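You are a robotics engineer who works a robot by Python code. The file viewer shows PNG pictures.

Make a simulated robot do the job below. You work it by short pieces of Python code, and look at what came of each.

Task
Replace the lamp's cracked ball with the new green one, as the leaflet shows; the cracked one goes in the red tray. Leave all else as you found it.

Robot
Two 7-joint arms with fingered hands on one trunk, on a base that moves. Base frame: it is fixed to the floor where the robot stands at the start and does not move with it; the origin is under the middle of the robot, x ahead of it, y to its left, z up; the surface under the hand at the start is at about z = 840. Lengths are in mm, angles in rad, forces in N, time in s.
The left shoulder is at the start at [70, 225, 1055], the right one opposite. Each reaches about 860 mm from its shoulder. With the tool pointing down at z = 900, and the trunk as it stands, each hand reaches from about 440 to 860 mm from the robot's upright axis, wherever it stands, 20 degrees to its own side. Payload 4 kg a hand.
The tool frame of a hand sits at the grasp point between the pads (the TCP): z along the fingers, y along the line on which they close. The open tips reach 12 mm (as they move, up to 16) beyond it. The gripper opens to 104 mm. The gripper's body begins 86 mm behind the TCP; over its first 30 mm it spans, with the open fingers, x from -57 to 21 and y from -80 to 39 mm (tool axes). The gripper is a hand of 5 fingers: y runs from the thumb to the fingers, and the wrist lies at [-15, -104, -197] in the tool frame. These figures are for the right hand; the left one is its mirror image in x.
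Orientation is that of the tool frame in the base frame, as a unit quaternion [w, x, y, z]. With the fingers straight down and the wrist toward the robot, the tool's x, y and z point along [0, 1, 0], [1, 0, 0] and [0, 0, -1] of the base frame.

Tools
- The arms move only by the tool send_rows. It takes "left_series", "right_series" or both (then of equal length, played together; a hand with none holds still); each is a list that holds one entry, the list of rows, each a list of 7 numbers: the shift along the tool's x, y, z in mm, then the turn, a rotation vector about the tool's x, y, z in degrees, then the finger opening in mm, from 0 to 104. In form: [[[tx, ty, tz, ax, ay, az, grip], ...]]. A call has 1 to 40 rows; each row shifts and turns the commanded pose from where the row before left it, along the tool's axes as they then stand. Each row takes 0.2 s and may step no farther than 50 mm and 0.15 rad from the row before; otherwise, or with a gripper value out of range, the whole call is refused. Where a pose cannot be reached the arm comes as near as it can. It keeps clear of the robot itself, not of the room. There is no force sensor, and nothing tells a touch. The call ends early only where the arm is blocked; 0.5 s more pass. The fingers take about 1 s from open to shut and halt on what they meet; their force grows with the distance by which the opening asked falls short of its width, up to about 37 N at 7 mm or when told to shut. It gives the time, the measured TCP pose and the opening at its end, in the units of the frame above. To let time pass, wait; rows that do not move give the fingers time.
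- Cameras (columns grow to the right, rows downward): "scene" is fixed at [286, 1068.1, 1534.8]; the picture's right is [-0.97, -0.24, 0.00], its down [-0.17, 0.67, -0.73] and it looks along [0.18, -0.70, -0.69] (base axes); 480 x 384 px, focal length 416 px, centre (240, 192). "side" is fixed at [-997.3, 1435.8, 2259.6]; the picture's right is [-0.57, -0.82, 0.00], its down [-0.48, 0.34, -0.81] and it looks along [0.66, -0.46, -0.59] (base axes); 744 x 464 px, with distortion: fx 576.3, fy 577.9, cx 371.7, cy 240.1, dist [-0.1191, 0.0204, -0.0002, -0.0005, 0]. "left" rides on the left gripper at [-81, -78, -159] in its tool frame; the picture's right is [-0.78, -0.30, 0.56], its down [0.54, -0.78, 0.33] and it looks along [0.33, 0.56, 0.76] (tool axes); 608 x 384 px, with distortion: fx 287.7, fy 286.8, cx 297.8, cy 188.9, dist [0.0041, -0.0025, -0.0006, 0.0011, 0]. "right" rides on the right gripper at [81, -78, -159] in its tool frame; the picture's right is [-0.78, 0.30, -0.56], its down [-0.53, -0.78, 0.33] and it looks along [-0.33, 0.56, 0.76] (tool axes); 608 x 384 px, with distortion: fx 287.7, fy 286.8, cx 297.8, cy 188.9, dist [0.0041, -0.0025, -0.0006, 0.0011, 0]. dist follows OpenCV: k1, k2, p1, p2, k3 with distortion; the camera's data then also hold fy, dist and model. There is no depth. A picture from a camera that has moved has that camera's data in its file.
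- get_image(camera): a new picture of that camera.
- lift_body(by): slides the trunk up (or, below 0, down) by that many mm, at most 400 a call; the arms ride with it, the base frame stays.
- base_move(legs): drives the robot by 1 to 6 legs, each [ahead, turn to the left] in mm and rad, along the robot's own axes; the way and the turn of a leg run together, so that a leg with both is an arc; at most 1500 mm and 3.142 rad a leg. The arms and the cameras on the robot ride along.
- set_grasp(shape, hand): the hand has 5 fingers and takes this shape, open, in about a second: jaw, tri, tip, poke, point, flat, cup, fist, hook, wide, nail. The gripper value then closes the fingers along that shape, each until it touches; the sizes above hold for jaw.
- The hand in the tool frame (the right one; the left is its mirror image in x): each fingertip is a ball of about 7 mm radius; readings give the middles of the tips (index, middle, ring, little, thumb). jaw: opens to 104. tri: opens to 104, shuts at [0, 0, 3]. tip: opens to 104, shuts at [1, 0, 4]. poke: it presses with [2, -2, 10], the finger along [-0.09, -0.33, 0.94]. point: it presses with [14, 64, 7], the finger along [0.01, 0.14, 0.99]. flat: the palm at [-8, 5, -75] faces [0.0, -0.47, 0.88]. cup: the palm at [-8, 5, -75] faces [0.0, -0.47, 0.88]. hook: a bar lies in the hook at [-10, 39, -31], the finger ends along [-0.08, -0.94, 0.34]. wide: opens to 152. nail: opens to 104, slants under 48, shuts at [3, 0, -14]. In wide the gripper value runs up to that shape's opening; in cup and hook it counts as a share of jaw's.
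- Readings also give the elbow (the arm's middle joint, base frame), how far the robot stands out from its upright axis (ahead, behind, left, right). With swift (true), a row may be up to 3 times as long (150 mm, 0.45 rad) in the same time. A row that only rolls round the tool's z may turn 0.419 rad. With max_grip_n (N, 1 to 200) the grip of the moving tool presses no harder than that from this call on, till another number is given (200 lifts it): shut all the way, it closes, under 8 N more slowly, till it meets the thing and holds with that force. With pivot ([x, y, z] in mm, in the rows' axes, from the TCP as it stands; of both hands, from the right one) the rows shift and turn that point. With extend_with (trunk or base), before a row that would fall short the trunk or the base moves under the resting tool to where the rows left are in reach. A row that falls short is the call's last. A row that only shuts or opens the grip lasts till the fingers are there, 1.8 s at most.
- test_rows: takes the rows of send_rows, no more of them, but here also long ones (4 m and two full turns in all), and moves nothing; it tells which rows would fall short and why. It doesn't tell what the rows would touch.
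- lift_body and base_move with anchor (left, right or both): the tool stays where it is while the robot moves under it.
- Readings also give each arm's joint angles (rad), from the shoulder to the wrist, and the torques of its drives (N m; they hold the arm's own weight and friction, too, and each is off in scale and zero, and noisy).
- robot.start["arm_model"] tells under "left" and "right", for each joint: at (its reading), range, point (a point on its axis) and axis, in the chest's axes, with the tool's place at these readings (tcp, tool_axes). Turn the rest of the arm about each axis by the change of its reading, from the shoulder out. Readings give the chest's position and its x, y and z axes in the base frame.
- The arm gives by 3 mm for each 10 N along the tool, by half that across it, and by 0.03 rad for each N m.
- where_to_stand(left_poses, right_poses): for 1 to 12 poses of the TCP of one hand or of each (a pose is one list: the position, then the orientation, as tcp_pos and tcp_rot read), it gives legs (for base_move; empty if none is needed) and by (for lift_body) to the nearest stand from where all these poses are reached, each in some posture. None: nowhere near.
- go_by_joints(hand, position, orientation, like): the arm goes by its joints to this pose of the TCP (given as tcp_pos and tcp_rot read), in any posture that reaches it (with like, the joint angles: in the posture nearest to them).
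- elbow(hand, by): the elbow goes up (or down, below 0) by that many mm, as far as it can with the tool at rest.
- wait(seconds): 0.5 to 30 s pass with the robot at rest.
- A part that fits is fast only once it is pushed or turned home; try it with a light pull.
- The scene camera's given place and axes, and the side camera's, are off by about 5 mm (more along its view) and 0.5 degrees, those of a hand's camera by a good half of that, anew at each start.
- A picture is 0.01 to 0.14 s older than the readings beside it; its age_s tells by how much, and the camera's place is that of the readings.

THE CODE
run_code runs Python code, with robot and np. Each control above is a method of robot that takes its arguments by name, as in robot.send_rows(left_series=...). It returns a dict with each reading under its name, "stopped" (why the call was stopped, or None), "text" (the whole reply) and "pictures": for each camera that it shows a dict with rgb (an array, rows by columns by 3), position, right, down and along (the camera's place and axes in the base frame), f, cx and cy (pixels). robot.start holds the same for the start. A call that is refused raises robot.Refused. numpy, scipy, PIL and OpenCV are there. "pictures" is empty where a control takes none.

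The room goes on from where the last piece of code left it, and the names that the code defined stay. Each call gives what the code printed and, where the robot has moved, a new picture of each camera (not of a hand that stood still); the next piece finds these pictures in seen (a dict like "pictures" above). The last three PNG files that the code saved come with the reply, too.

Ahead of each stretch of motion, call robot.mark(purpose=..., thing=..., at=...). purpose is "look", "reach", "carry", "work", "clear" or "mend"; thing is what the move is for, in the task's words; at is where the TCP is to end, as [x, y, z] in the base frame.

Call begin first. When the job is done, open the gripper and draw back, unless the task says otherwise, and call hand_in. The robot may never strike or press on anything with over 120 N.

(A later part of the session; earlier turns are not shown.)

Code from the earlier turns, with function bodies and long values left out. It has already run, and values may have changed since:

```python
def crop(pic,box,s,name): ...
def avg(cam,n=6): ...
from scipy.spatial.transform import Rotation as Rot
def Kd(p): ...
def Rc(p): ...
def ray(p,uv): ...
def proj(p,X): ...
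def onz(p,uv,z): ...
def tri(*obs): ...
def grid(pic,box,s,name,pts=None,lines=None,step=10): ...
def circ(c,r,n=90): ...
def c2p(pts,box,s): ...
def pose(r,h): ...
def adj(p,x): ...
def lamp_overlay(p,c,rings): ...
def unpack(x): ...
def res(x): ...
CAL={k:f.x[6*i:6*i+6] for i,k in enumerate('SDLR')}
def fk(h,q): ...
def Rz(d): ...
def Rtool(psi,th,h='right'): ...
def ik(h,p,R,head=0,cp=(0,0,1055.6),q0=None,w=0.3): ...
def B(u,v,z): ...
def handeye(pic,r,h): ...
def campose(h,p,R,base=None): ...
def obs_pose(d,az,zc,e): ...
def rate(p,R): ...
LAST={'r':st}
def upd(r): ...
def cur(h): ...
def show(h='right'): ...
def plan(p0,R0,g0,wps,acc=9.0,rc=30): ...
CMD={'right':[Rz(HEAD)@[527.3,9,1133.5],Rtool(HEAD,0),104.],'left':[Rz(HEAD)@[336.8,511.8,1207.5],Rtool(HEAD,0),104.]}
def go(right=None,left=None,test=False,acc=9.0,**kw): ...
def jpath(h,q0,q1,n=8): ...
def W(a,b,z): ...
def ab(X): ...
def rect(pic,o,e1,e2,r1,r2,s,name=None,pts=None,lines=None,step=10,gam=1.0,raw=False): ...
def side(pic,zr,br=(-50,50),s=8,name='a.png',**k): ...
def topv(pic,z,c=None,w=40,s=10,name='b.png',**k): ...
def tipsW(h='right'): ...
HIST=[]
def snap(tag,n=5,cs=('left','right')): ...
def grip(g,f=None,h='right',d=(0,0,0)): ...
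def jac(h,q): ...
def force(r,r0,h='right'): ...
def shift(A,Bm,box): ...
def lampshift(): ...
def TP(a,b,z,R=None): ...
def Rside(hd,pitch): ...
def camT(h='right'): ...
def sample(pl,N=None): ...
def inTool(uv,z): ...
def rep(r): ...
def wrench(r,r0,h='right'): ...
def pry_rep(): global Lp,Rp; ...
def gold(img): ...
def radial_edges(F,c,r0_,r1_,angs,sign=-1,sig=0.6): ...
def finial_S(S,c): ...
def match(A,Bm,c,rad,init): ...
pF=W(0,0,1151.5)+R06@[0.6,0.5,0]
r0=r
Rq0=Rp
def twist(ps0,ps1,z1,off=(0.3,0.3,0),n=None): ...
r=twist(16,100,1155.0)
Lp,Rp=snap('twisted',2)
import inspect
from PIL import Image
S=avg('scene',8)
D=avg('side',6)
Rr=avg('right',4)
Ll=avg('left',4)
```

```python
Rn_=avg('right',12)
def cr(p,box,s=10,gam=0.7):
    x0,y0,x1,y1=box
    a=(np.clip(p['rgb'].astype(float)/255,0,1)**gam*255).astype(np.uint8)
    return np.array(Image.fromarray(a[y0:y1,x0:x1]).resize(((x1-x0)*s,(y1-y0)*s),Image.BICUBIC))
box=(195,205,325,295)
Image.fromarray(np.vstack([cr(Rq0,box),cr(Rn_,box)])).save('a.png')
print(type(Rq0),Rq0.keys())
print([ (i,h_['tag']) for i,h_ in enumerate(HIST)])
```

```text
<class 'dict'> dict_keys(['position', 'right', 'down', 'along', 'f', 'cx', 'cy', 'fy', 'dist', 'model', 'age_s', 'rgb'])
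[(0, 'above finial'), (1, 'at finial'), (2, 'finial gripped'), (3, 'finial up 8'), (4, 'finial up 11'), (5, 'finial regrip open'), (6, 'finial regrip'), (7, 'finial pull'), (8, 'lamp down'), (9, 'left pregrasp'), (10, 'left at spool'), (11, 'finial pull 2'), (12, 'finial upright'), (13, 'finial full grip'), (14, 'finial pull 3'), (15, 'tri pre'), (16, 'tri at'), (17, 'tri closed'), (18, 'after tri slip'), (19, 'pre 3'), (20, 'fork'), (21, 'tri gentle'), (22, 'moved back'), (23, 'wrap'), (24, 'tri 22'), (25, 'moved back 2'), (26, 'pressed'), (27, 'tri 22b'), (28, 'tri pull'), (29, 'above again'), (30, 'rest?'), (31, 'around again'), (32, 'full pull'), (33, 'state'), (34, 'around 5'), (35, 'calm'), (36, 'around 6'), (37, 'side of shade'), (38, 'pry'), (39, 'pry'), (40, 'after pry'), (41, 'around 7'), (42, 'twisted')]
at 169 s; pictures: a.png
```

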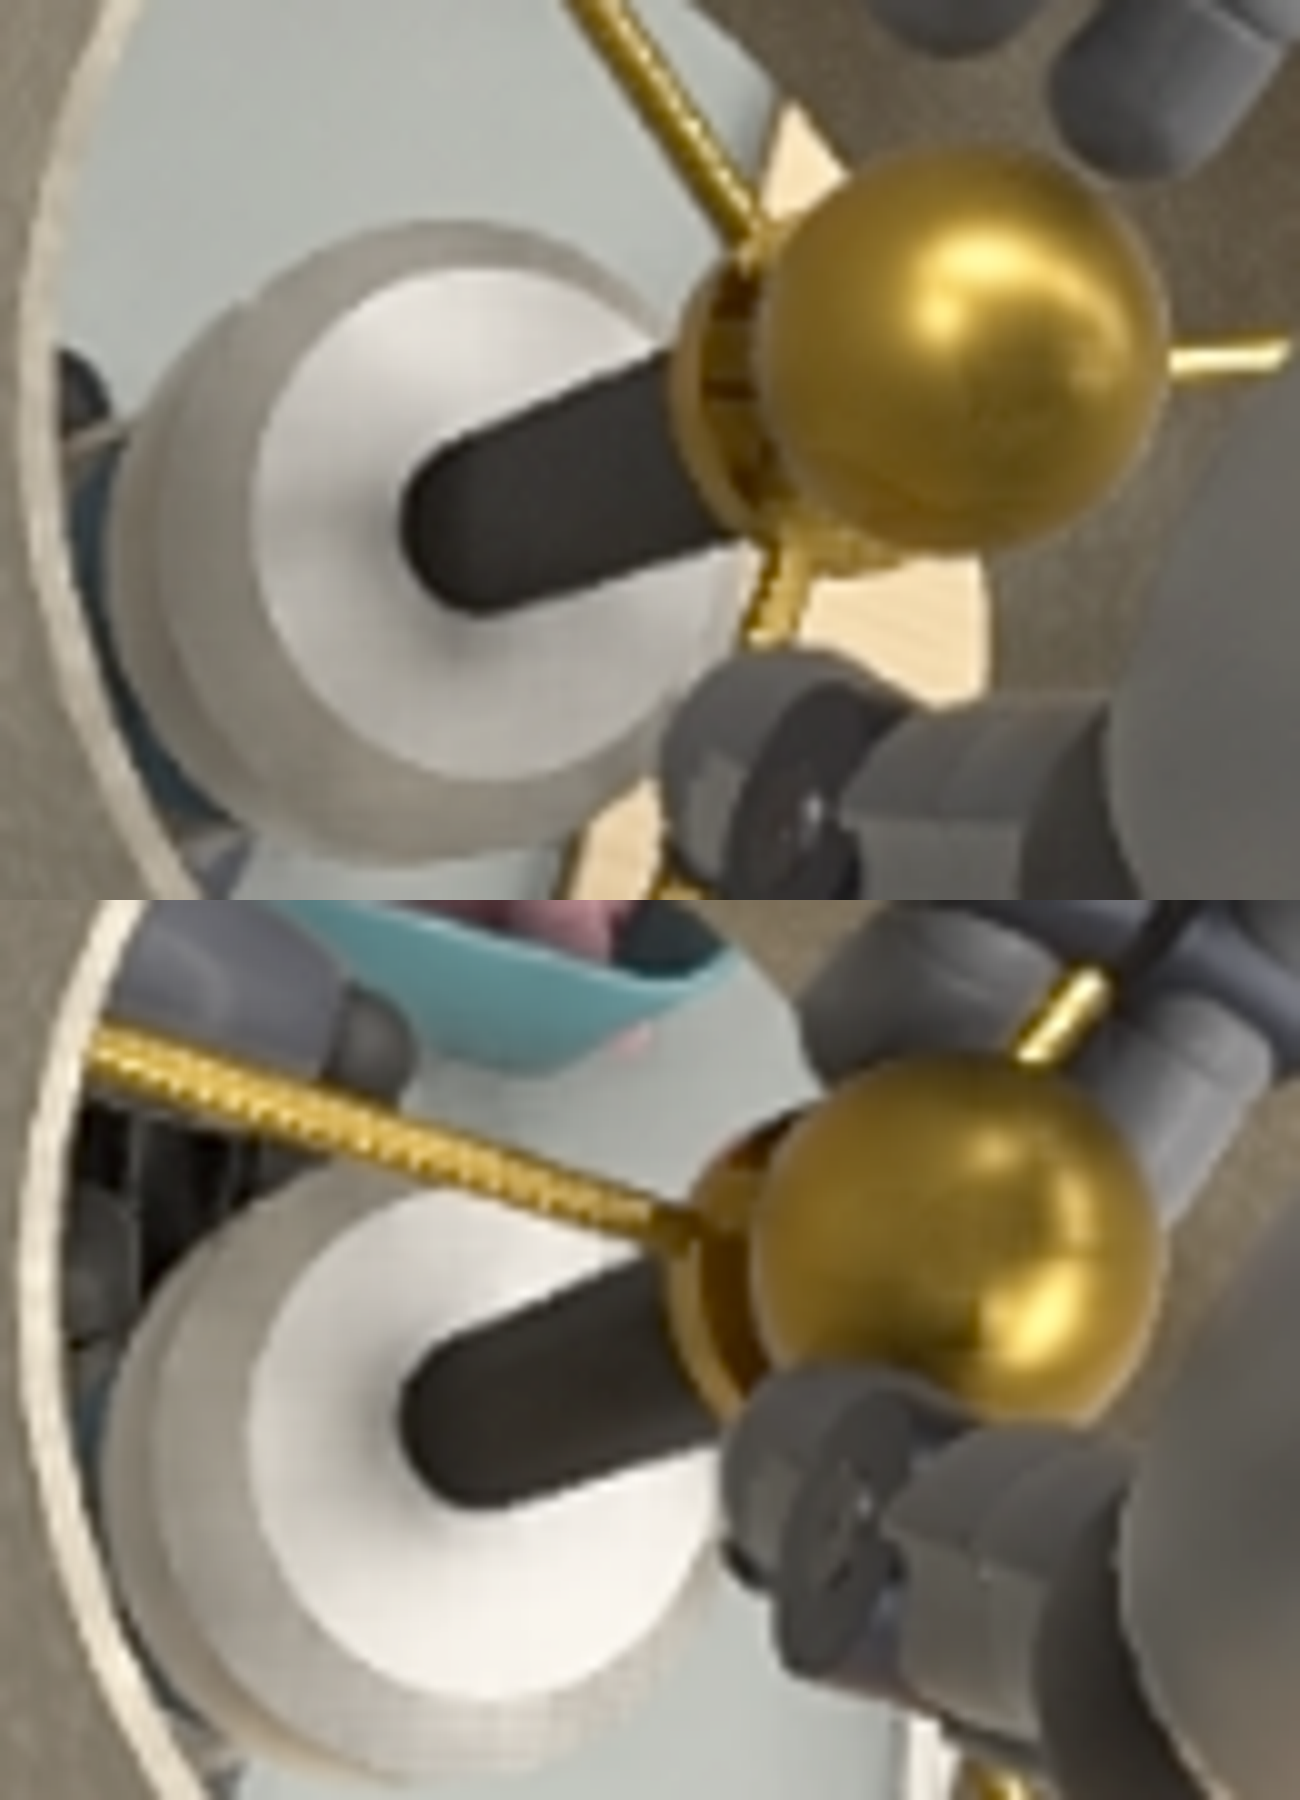

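```python
ims=[]
for i in (2,6,7,8):
    h_=HIST[i]; p=adj(h_['left'],CAL['L']); r_=h_['r']
    print(i,h_['tag'],r_['time'],r_['right_shape'],r_['right_opening'],r_['right_fingertips'],r_['right_tcp_pos'])
    u=proj(p,np.array([368,435.5,1150.])); u=np.ravel(u).astype(int)
    ims.append(cr(p,(max(u[0]-70,0),max(u[1]-70,0),max(u[0]-70,0)+140,max(u[1]-70,0)+120),5))
Image.fromarray(np.vstack([np.hstack(ims[:2]),np.hstack(ims[2:])])).save('a.png')
for i in range(11,43):
    h_=HIST[i]; r_=h_['r']; T=np.array(r_['right_fingertips'])[[0,1,4]]
    print(i,h_['tag'],r_['time'],r_['right_shape'],r_['right_opening'],T.tolist(),r_['right_tcp_pos'],'cmd',h_['cmd'][0].round(1),'F',force(r_,r0).round(1))
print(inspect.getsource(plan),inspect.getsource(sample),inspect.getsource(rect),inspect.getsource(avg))
```

```text
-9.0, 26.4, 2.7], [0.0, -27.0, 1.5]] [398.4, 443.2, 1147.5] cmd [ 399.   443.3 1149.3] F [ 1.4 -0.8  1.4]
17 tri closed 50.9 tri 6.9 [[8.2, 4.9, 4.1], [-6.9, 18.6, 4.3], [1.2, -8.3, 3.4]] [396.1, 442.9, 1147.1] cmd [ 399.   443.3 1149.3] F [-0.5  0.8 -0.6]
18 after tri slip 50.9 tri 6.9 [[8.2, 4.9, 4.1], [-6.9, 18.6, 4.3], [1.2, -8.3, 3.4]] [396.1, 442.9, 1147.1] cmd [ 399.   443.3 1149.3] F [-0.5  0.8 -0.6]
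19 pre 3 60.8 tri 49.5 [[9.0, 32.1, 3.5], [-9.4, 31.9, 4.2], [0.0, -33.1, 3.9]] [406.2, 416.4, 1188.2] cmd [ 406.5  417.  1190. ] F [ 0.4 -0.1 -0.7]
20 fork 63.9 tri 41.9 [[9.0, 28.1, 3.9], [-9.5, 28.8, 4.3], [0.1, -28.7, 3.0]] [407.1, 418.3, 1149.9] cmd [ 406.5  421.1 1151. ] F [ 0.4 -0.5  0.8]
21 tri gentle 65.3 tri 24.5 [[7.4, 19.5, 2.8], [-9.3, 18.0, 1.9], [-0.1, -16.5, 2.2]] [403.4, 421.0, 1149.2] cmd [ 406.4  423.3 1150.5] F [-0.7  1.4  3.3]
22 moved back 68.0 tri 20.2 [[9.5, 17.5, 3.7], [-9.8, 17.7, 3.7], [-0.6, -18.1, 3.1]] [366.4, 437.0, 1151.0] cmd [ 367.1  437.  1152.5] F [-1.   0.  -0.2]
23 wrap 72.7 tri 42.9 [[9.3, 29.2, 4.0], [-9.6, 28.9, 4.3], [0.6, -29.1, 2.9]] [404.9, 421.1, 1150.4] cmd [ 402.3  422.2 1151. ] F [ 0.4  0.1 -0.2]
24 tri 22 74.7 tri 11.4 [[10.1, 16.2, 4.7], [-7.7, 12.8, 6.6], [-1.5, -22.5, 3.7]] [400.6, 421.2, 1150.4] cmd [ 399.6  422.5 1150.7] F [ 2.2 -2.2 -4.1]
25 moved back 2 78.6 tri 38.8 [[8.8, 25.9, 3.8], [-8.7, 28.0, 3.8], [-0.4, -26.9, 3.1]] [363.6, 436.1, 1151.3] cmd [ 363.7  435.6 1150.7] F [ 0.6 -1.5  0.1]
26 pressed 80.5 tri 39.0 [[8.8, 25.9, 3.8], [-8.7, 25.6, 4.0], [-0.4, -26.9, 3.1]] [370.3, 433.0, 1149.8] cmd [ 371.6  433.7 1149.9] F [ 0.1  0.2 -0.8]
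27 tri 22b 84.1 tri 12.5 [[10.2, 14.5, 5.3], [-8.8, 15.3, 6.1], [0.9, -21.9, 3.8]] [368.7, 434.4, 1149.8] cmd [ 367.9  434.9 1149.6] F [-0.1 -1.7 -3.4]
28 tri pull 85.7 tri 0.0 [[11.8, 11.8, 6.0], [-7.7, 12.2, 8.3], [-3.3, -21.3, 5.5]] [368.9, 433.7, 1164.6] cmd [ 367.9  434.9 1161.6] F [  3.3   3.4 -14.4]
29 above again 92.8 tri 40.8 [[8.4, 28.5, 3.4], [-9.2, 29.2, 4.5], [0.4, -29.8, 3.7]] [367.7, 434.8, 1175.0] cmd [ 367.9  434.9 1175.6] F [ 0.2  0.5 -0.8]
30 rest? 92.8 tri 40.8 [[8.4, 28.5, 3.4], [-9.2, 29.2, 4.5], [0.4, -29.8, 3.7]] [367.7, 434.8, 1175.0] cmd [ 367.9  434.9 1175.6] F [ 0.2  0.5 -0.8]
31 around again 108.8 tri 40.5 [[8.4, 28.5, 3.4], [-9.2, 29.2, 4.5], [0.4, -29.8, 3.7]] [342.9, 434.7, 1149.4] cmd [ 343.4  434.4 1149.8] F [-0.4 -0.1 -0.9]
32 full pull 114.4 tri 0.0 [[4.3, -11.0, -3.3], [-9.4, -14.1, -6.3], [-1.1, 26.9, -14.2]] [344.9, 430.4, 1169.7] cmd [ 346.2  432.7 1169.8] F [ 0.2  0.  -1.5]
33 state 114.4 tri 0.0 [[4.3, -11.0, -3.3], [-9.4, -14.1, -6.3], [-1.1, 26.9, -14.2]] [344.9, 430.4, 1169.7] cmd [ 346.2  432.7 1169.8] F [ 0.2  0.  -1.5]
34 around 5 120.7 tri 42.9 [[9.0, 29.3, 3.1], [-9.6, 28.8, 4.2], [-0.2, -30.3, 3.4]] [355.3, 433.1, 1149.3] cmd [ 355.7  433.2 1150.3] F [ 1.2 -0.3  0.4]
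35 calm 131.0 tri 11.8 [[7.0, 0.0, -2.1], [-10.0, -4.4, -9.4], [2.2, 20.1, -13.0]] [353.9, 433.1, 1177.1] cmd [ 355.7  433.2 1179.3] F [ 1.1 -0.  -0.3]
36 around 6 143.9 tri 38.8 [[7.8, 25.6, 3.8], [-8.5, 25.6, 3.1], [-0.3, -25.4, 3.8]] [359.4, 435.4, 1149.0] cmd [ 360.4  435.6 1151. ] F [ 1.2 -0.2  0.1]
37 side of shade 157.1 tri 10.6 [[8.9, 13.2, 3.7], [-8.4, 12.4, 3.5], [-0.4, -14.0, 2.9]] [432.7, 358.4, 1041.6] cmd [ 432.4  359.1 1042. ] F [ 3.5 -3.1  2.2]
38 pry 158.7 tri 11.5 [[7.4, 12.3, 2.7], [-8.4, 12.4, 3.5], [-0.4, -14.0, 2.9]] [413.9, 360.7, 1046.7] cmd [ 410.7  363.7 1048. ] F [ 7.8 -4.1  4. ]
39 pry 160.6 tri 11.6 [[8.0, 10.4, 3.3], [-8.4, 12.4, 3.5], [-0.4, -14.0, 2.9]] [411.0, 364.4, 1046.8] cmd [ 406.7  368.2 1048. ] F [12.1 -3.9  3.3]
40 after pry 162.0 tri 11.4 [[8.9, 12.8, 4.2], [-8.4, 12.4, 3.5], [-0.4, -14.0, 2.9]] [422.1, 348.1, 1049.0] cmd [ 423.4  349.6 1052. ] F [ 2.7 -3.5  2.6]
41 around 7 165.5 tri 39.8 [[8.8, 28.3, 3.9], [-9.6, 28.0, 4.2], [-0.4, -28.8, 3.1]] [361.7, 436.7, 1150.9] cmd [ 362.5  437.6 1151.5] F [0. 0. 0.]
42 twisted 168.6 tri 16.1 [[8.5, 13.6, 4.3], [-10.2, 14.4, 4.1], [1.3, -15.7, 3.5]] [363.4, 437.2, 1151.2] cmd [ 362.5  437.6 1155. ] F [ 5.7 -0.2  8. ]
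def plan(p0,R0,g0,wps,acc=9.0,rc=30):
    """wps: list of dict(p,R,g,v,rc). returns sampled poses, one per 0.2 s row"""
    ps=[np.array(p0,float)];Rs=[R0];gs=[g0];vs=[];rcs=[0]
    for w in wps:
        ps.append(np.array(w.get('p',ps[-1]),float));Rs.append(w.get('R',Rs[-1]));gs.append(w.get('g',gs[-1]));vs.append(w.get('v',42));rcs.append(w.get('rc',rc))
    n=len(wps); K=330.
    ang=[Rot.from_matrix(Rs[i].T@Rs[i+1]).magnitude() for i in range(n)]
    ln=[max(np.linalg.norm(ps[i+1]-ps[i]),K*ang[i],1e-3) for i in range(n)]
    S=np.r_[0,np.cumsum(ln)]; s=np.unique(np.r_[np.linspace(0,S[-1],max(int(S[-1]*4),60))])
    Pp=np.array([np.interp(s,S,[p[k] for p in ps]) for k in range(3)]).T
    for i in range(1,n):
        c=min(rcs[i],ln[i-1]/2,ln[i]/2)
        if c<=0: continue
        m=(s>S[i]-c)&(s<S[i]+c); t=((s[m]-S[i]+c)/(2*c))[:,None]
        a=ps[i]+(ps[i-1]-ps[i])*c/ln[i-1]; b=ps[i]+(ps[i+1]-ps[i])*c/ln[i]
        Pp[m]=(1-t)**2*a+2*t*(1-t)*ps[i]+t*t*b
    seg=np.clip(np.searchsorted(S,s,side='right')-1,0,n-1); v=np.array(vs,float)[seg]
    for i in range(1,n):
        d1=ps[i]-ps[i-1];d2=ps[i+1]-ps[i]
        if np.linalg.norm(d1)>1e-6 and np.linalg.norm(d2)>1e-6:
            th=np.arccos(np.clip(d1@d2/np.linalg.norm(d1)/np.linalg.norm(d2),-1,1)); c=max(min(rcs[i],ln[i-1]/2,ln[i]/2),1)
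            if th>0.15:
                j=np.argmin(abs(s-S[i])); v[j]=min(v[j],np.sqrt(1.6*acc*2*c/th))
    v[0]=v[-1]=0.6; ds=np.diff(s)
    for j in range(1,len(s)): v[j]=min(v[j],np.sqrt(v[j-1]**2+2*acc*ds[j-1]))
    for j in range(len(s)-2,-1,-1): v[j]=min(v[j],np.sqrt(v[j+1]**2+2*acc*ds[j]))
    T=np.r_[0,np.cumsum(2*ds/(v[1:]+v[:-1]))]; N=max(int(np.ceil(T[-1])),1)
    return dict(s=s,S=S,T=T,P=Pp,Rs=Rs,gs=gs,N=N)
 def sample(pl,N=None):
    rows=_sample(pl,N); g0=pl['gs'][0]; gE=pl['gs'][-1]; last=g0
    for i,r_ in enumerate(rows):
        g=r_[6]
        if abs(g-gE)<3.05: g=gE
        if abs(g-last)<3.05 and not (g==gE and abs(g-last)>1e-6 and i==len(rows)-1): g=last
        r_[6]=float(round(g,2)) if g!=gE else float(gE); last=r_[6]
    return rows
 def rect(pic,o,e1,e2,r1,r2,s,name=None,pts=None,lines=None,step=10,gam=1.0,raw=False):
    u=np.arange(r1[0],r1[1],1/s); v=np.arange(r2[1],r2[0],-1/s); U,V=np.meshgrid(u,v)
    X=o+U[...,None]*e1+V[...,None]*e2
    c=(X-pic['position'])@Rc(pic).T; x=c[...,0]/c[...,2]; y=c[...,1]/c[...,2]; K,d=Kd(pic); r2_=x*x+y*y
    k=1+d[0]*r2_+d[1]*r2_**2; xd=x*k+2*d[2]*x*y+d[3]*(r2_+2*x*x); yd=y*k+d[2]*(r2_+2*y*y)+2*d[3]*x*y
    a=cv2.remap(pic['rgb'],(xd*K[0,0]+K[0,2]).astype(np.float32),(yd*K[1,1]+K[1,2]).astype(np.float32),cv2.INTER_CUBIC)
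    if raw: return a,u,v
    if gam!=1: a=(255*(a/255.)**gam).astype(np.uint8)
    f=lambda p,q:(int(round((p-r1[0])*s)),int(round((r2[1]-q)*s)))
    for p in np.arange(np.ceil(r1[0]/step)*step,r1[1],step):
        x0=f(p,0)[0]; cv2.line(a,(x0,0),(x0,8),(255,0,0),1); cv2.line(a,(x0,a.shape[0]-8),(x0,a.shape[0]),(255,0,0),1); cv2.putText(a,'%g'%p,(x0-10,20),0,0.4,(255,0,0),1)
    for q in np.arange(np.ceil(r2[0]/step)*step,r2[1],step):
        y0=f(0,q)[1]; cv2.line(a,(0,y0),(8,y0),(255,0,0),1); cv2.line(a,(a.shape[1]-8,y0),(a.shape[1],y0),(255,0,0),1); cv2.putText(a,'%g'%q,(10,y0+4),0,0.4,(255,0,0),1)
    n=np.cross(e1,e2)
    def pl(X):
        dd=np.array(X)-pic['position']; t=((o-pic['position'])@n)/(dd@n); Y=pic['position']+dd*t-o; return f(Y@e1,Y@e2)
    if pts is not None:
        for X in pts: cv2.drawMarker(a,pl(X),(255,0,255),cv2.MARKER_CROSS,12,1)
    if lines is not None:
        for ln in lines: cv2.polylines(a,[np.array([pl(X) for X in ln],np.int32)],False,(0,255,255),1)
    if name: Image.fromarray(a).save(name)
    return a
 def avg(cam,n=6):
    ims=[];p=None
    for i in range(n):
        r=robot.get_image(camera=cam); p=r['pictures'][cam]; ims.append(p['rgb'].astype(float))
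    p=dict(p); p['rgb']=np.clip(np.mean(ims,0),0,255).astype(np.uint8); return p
at 169 s; pictures: a.png
```

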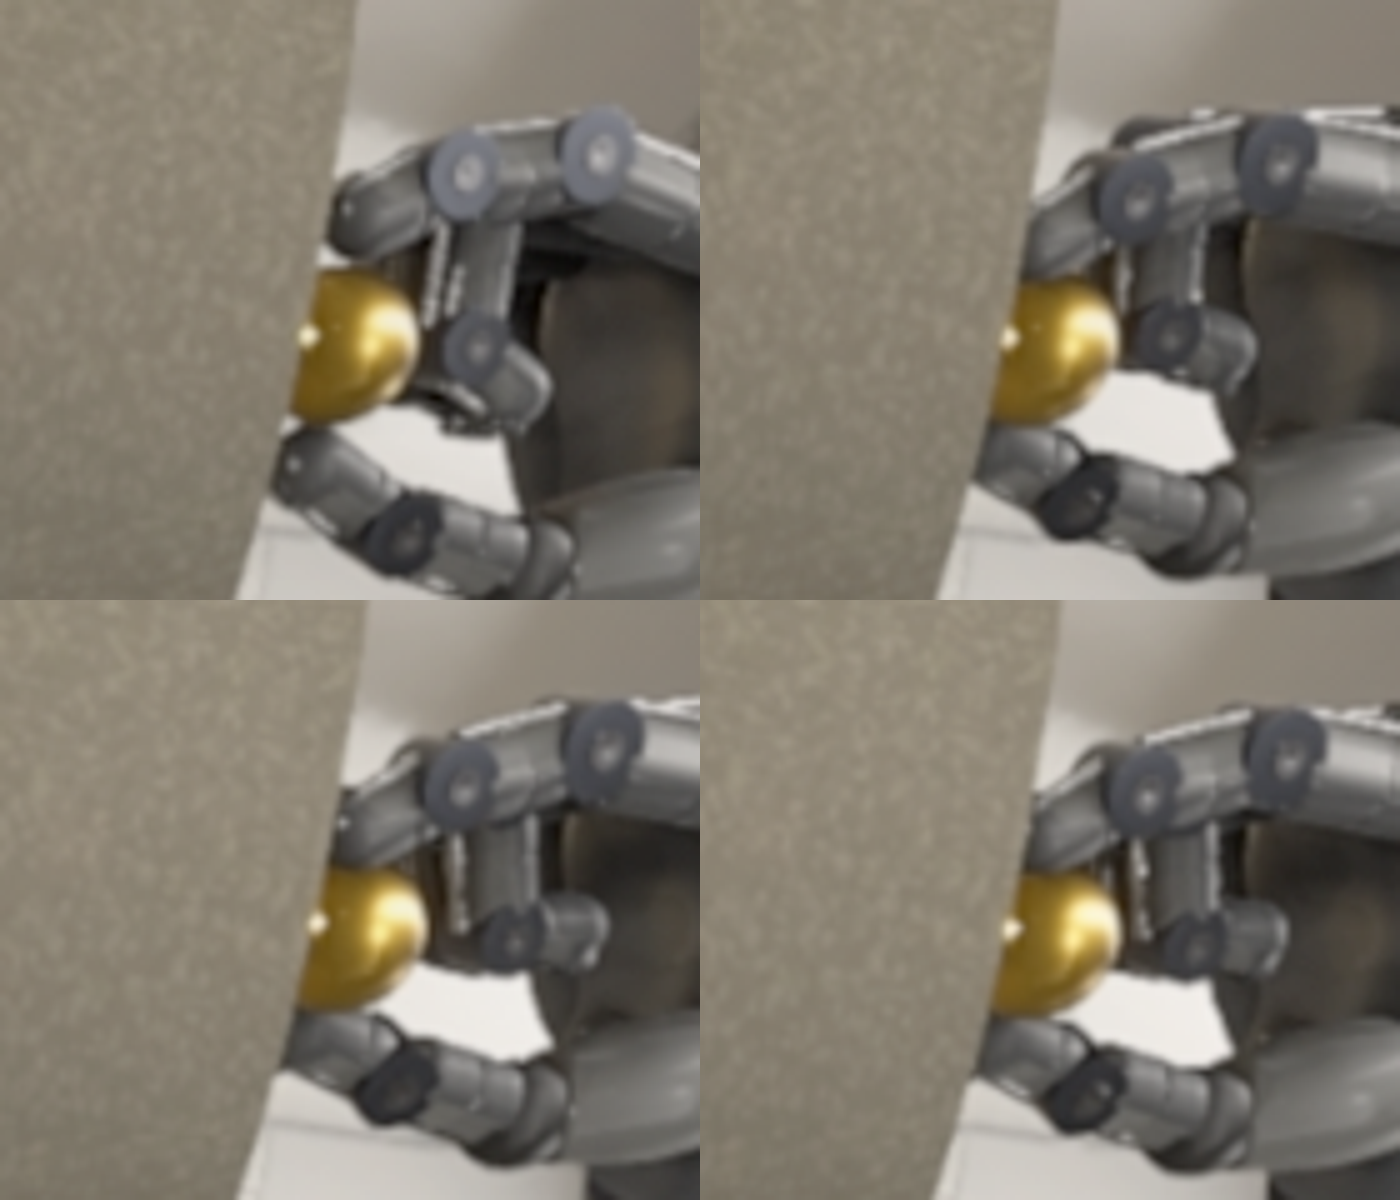

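```python
p,R=cur('right'); print(p,np.degrees(np.arctan2(R[1,1],R[0,1])))
bc=(195+95.8,205+35.3)
for z in (-4,-2,0,2,4,6): print(z,inTool(bc,z))
hubc=inTool(bc,3.5)[:2]
for uv in [(195+10,205+15.3),(195+60,205+31.5),(195+103.5,205+15),(195+110,205+8),(607/2,640/2),(594/2,595/2)]:
    X=inTool(uv,18.); d=X[:2]-hubc; print(uv,X,np.hypot(*d),np.degrees(np.arctan2(d[0],d[1])))
for i in range(0,17):
    h_=HIST[i]; r_=h_['r']; T=np.array(r_['right_fingertips'])[[0,1,4]]
    print(i,h_['tag'],r_['time'],r_['right_shape'],r_['right_opening'],T[[0,2]].tolist(),r_['right_tcp_pos'],'cmd',h_['cmd'][0].round(1),h_['cmd'][2])
Image.fromarray(cr(S,(240,60,330,140),12)).save('a.png')
```

```text
[ 363.4  437.2 1151.2] 95.50137143486022
-4 [ 1.46 -2.25 -4.  ]
-2 [ 0.48 -1.28 -2.  ]
0 [-0.51 -0.31  0.  ]
2 [-1.5   0.66  2.  ]
4 [-2.49  1.64  4.  ]
6 [-3.48  2.61  6.  ]
(205, 220.3) [ 52.34 -10.43  18.  ] 55.84871246130935 102.21976933037236
(255, 236.5) [17.42 -3.06 18.  ] 20.16598690775058 102.74768170795186
(298.5, 220) [-9.84 26.68 18.  ] 26.40157521537054 -16.72751880846609
(305, 213) [-13.23  35.35  18.  ] 35.69109770472583 -17.918325827527614
(303.5, 320.0) [-38.85 -38.1   18.  ] 53.84500083745171 -137.17496156445958
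(297.0, 297.5) [-28.73 -26.61  18.  ] 38.545272174742124 -136.59909623664163
0 above finial 9.5 tip 52.5 [[0.1, 33.3, 3.5], [0.2, -34.4, 3.1]] [366.4, 435.2, 1194.3] cmd [ 368.  436. 1195.] 52
1 at finial 11.0 tip 40.1 [[-0.7, 26.9, 4.1], [0.1, -27.0, 2.5]] [369.6, 435.6, 1151.1] cmd [ 370.5  434.9 1152.3] 38
2 finial gripped 11.7 tip 28.3 [[-0.4, 21.5, 3.6], [0.0, -21.2, 2.8]] [369.2, 433.5, 1153.2] cmd [ 370.5  434.9 1153.3] 0.0
3 finial up 8 12.8 tip 19.1 [[0.4, 17.2, 4.2], [-1.4, -20.1, 2.7]] [370.7, 436.5, 1157.3] cmd [ 370.5  434.9 1161.3] 0.0
4 finial up 11 14.1 tip 13.9 [[1.7, 12.0, 4.5], [1.8, -11.7, 2.2]] [369.0, 435.3, 1166.0] cmd [ 370.5  434.9 1164.3] 0.0
5 finial regrip open 17.1 tip 40.6 [[1.4, 25.8, 3.9], [0.0, -28.1, 3.4]] [370.6, 435.9, 1147.5] cmd [ 370.1  435.2 1149.7] 40.0
6 finial regrip 18.6 tip 19.7 [[2.7, 16.5, 4.4], [0.1, -18.5, 3.5]] [369.8, 434.6, 1146.2] cmd [ 370.1  435.2 1149.7] 0.0
7 finial pull 20.1 tip 17.9 [[2.7, 16.5, 4.4], [-1.9, -18.5, 2.8]] [370.8, 437.5, 1150.7] cmd [ 370.1  435.2 1156.7] 0.0
8 lamp down 21.2 tip 17.9 [[2.7, 16.5, 4.4], [0.9, -17.3, 2.7]] [370.6, 435.8, 1148.3] cmd [ 370.1  435.2 1148.7] 0.0
9 left pregrasp 26.1 tip 18.0 [[0.1, 16.6, 3.5], [1.2, -16.6, 3.7]] [370.6, 435.3, 1147.8] cmd [ 370.1  435.2 1148.7] 0.0
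10 left at spool 28.2 tip 18.0 [[0.1, 16.6, 3.5], [0.0, -17.1, 3.2]] [370.4, 435.4, 1147.8] cmd [ 370.1  435.2 1148.7] 0.0
11 finial pull 2 31.9 tip 0.0 [[0.9, 9.5, 5.2], [-0.4, -7.4, 3.1]] [372.5, 433.1, 1168.1] cmd [ 370.1  435.2 1162.7] 0.0
12 finial upright 35.7 tip 41.9 [[-0.6, 29.6, 3.5], [-0.3, -29.4, 3.5]] [370.0, 435.5, 1149.2] cmd [ 370.2  437.5 1149.3] 42
13 finial full grip 37.4 tip 22.0 [[2.2, 14.0, 3.3], [0.4, -14.8, 2.8]] [369.7, 438.7, 1147.4] cmd [ 370.1  439.8 1148.6] 0.0
14 finial pull 3 42.4 tip 0.0 [[2.7, -7.0, -0.2], [-6.7, 3.0, -0.1]] [369.7, 438.2, 1167.8] cmd [ 370.1  439.8 1167.6] 0.0
15 tri pre 46.9 tri 99.0 [[9.4, 59.5, 3.1], [-0.1, -58.2, 1.9]] [400.0, 443.9, 1190.3] cmd [ 400.5  444.  1192. ] 104.0
16 tri at 48.9 tri 43.5 [[7.8, 28.2, 4.1], [0.0, -27.0, 1.5]] [398.4, 443.2, 1147.5] cmd [ 399.   443.3 1149.3] 44
at 169 s; pictures: a.png
```

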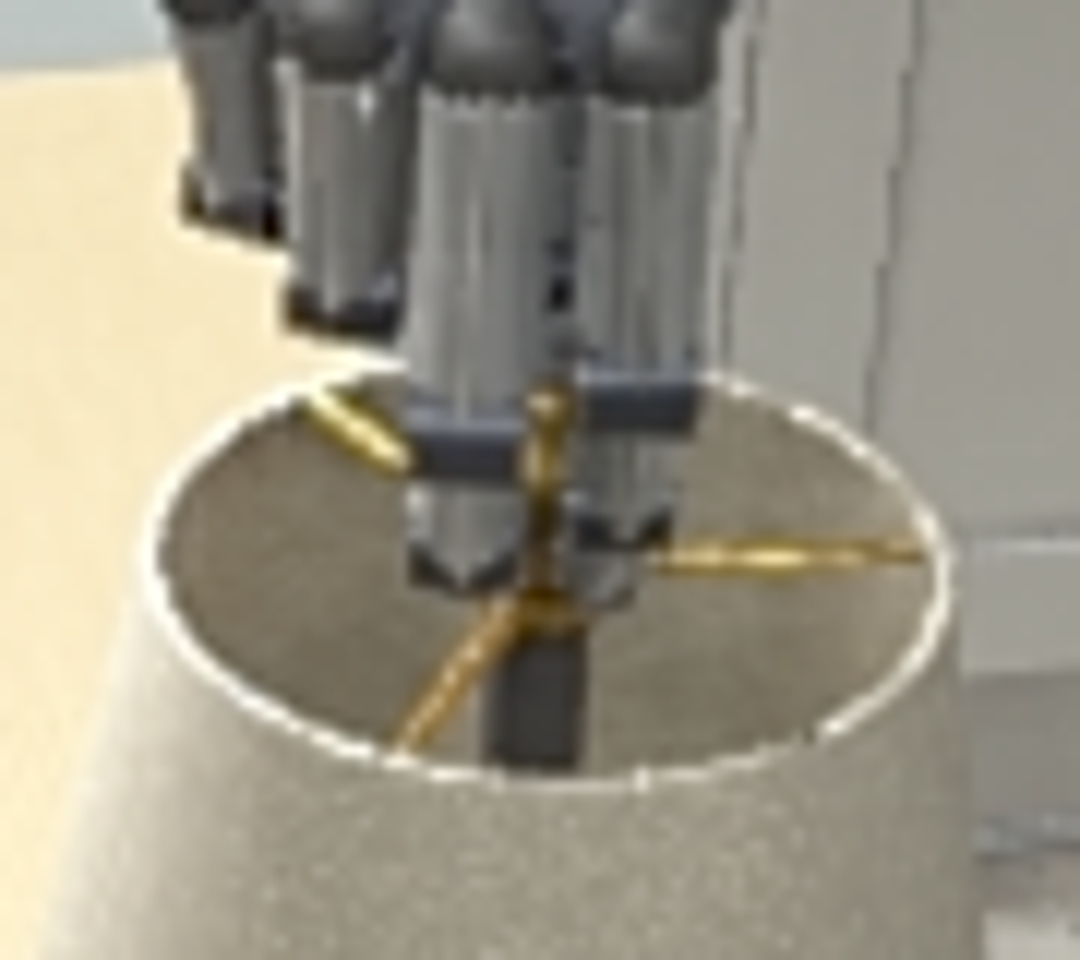

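```python
robot.mark(purpose="work",thing="finial",at=[362.5,437.6,1145])
CMD['right'][1]=Rtool(95.5,0)
r=twist(95.5,78.5,1145.0,n=4); rep(r)
Lp,Rp=snap('seated deep')
Image.fromarray(cr(HIST[-1]['right'],(215,190,345,290))).save('a.png')
print(r['right_joint angles'],r['right_joint torques'])
```

```text
twist meas-cmd [-0.02 -2.11  8.5 ] [13.93 -1.4   2.37]
t 169.7 cmdz 1145.0 z 1153.5 tips above centre -0.3 F [  7.46  -1.78 -13.1 ] tips [[10.3, 13.2, 4.2], [-8.5, 15.0, 3.9], [-5.0, -15.8, 3.3]] open 14.5 FL [  2.17  -7.42 -15.62] zL 953.9
[1.895, 0.012, -1.339, 1.213, -1.649, 1.318, -2.635] [10.35, -2.78, 1.0, 0.68, 0.58, 0.01, 0.18]
at 170 s; pictures: scene, right, side, a.png
```

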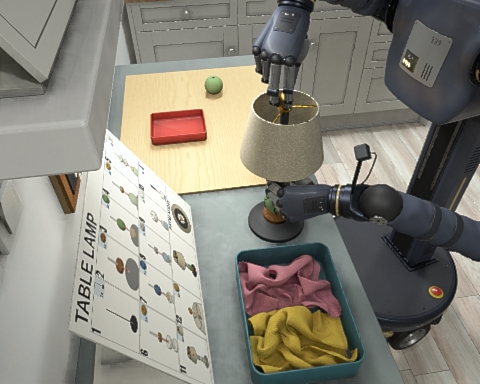

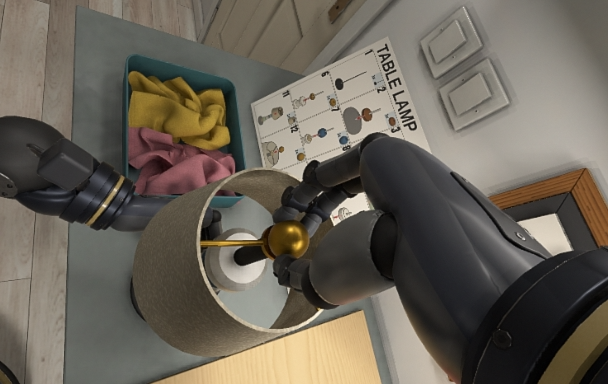

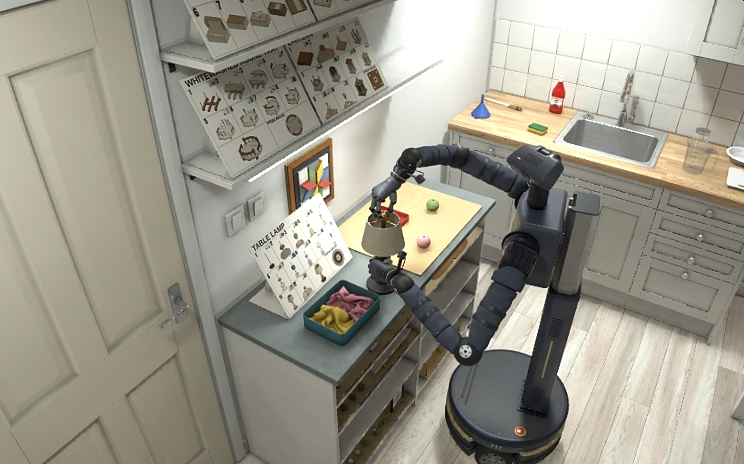

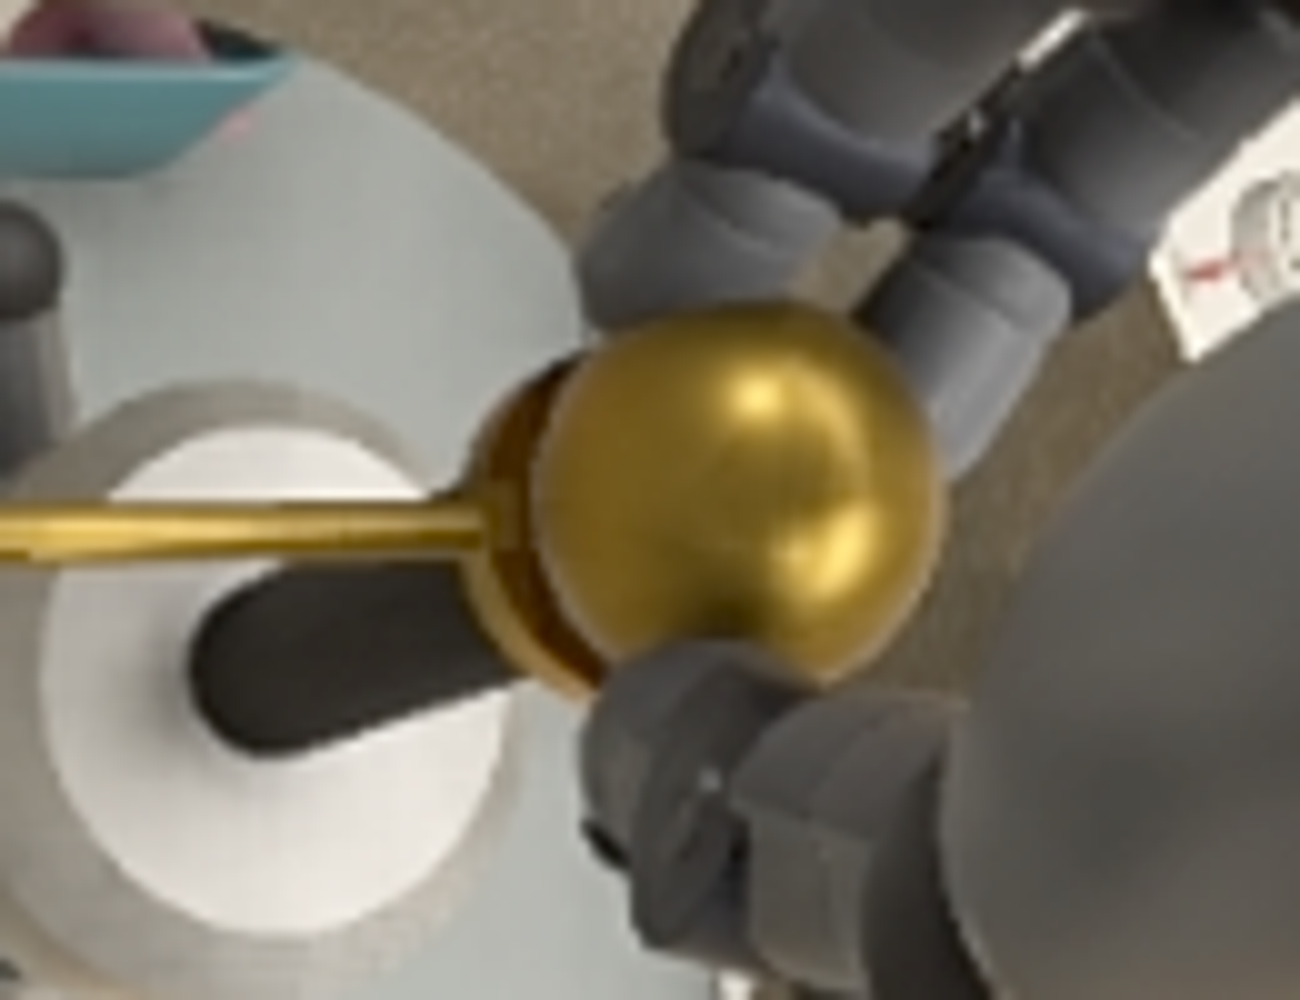

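```python
p,R=cur('right'); print(p,np.degrees(np.arctan2(R[1,1],R[0,1])))
def T2W(X,r=None):
    p,R=pose(r or LAST['r'],'right'); return p+R@X
bc=(288.8,240.0)
Xb_=inTool(bc,p[2]-1148.5); print('ball tool',Xb_,'world',T2W(Xb_))
hubc=Xb_[:2]
for uv in [(216,243.3),(235,243.0),(260,242.7),(204,243.5)]:
    X=inTool(uv,p[2]-1133.5); d=T2W(X)[:2]-T2W(Xb_)[:2]; print(uv,X,np.hypot(*d),np.degrees(np.arctan2(d[1],d[0])))
Image.fromarray(cr(HIST[-1]['right'],(185,160,365,340),7)).save('a.png')
Sx=avg('scene',6); Image.fromarray(cr(Sx,(240,60,330,140),12)).save('b.png')
```

```text
[ 362.5  435.5 1153.5] 78.63527679610179
ball tool [-1.47  1.54  5.  ] world [ 364.25  436.79 1148.52]
(216, 243.3) [ 38.92 -19.38  20.  ] 45.41336292442851 -164.229443714377
(235, 243.0) [ 27.72 -13.2   20.  ] 32.62672976760074 -164.92343517513575
(260, 242.7) [11.54 -4.34 20.  ] 14.217393621372727 -167.85353008150918
(204, 243.5) [ 45.57 -23.06  20.  ] 53.0050135093008 -163.96874071961145
at 170 s; pictures: a.png, b.png
```

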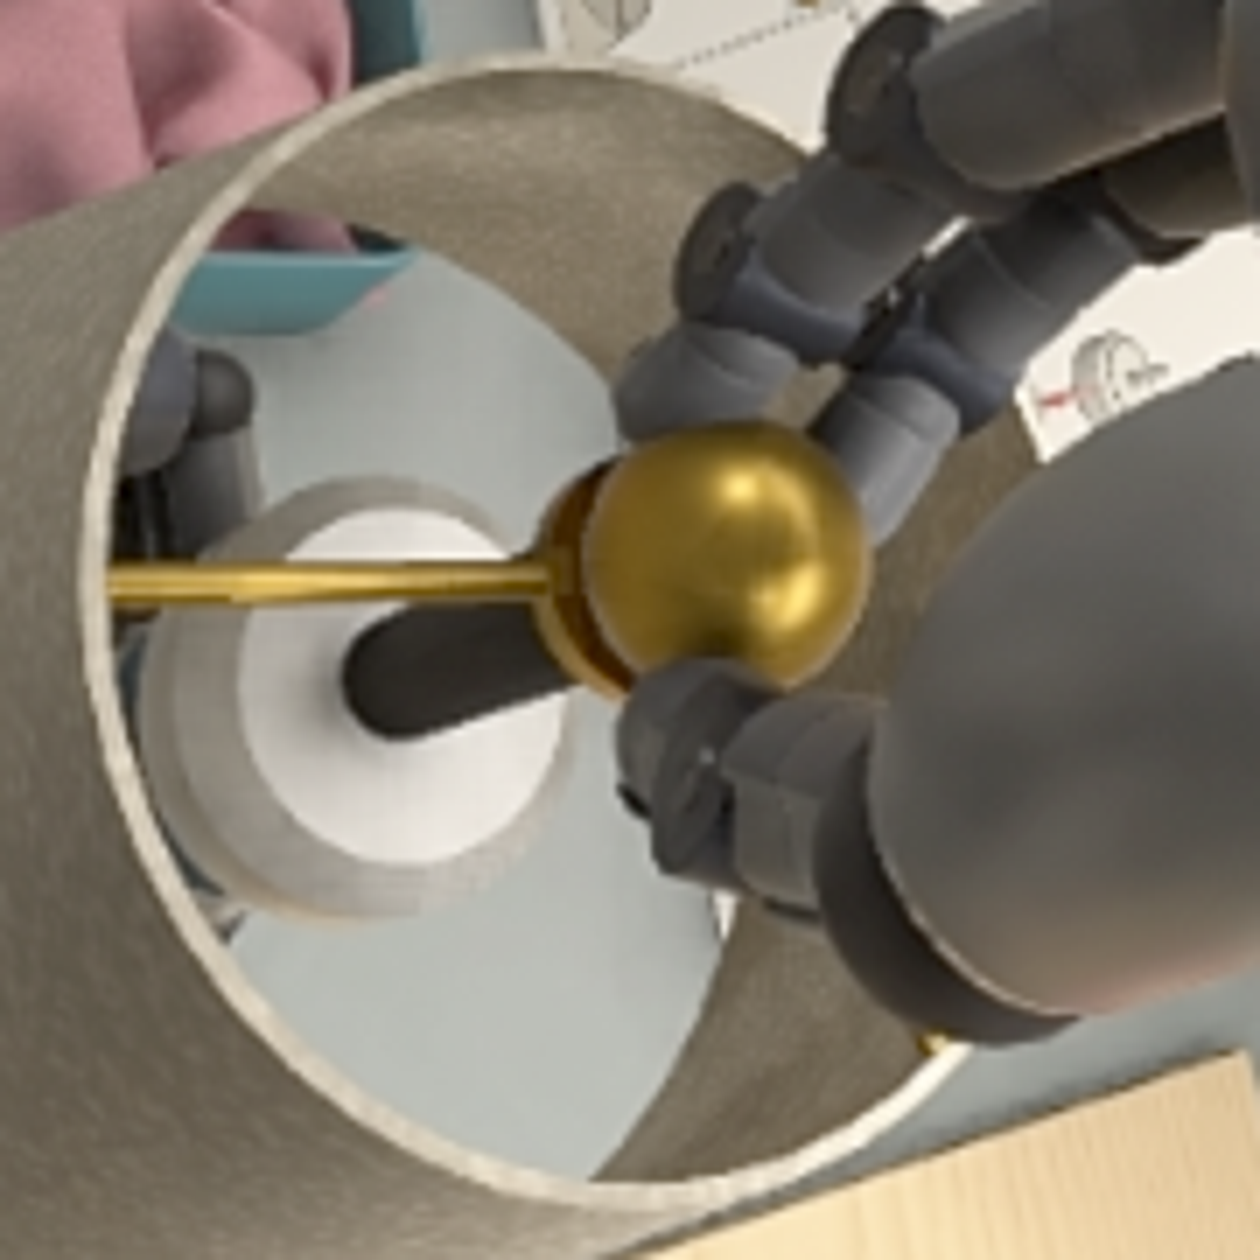

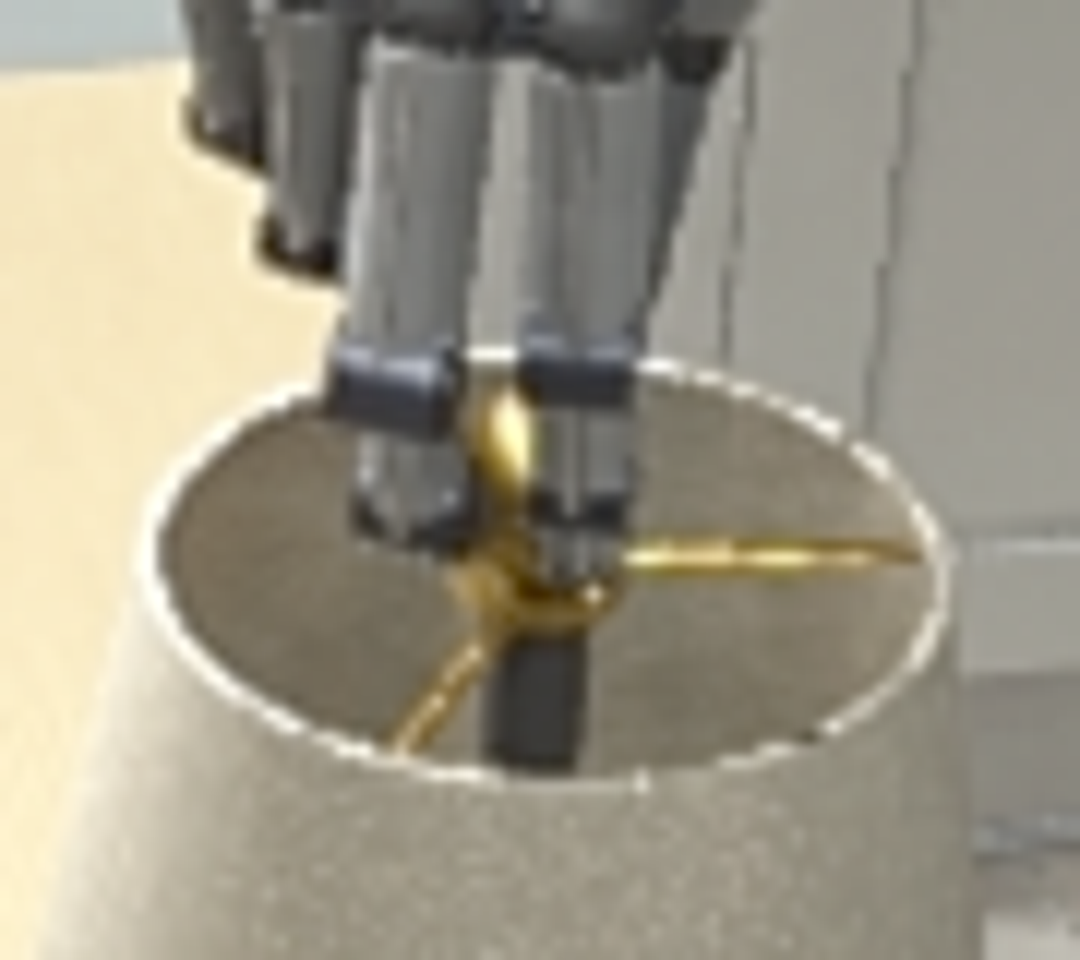

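```python
robot.mark(purpose="reach",thing="finial and shade hub",at=[364.5,437.8,1131])
t=CMD['right'][1].T@np.array([2.0,0.2,3.0])
r=upd(robot.send_rows(right_series=[[[float(t[0]),float(t[1]),float(t[2]),0,0,0,42.0],[0,0,0,0,0,0,42.0],[0,0,3,0,0,0,42.0],[0,0,6,0,0,0,42.0],[0,0,5,0,0,0,42.0],[0,0,2.5,0,0,0,42.0]]]))
CMD['right'][0]=CMD['right'][0]+[2.0,0.2,3.0-16.5]; CMD['right'][2]=42.0
rep(r); print(pose(r,'right')[0]-CMD['right'][0],r['right_joint torques'])
Lp,Rp=snap('deep open')
Image.fromarray(cr(HIST[-1]['right'],(185,130,385,330),6)).save('a.png')
```

```text
t 171.3 cmdz 1131.5 z 1130.2 tips above centre -23.9 F [ 3.12 -2.02  1.88] tips [[9.5, 28.3, 4.6], [-8.8, 27.5, 4.4], [-0.1, -28.4, 3.4]] open 42.6 FL [  3.92  -5.52 -16.65] zL 954.0
[-2.62  0.09 -1.3 ] [16.82, 0.81, 6.38, -1.11, -0.39, -0.64, 0.14]
at 171 s; pictures: scene, right, side, a.png
```

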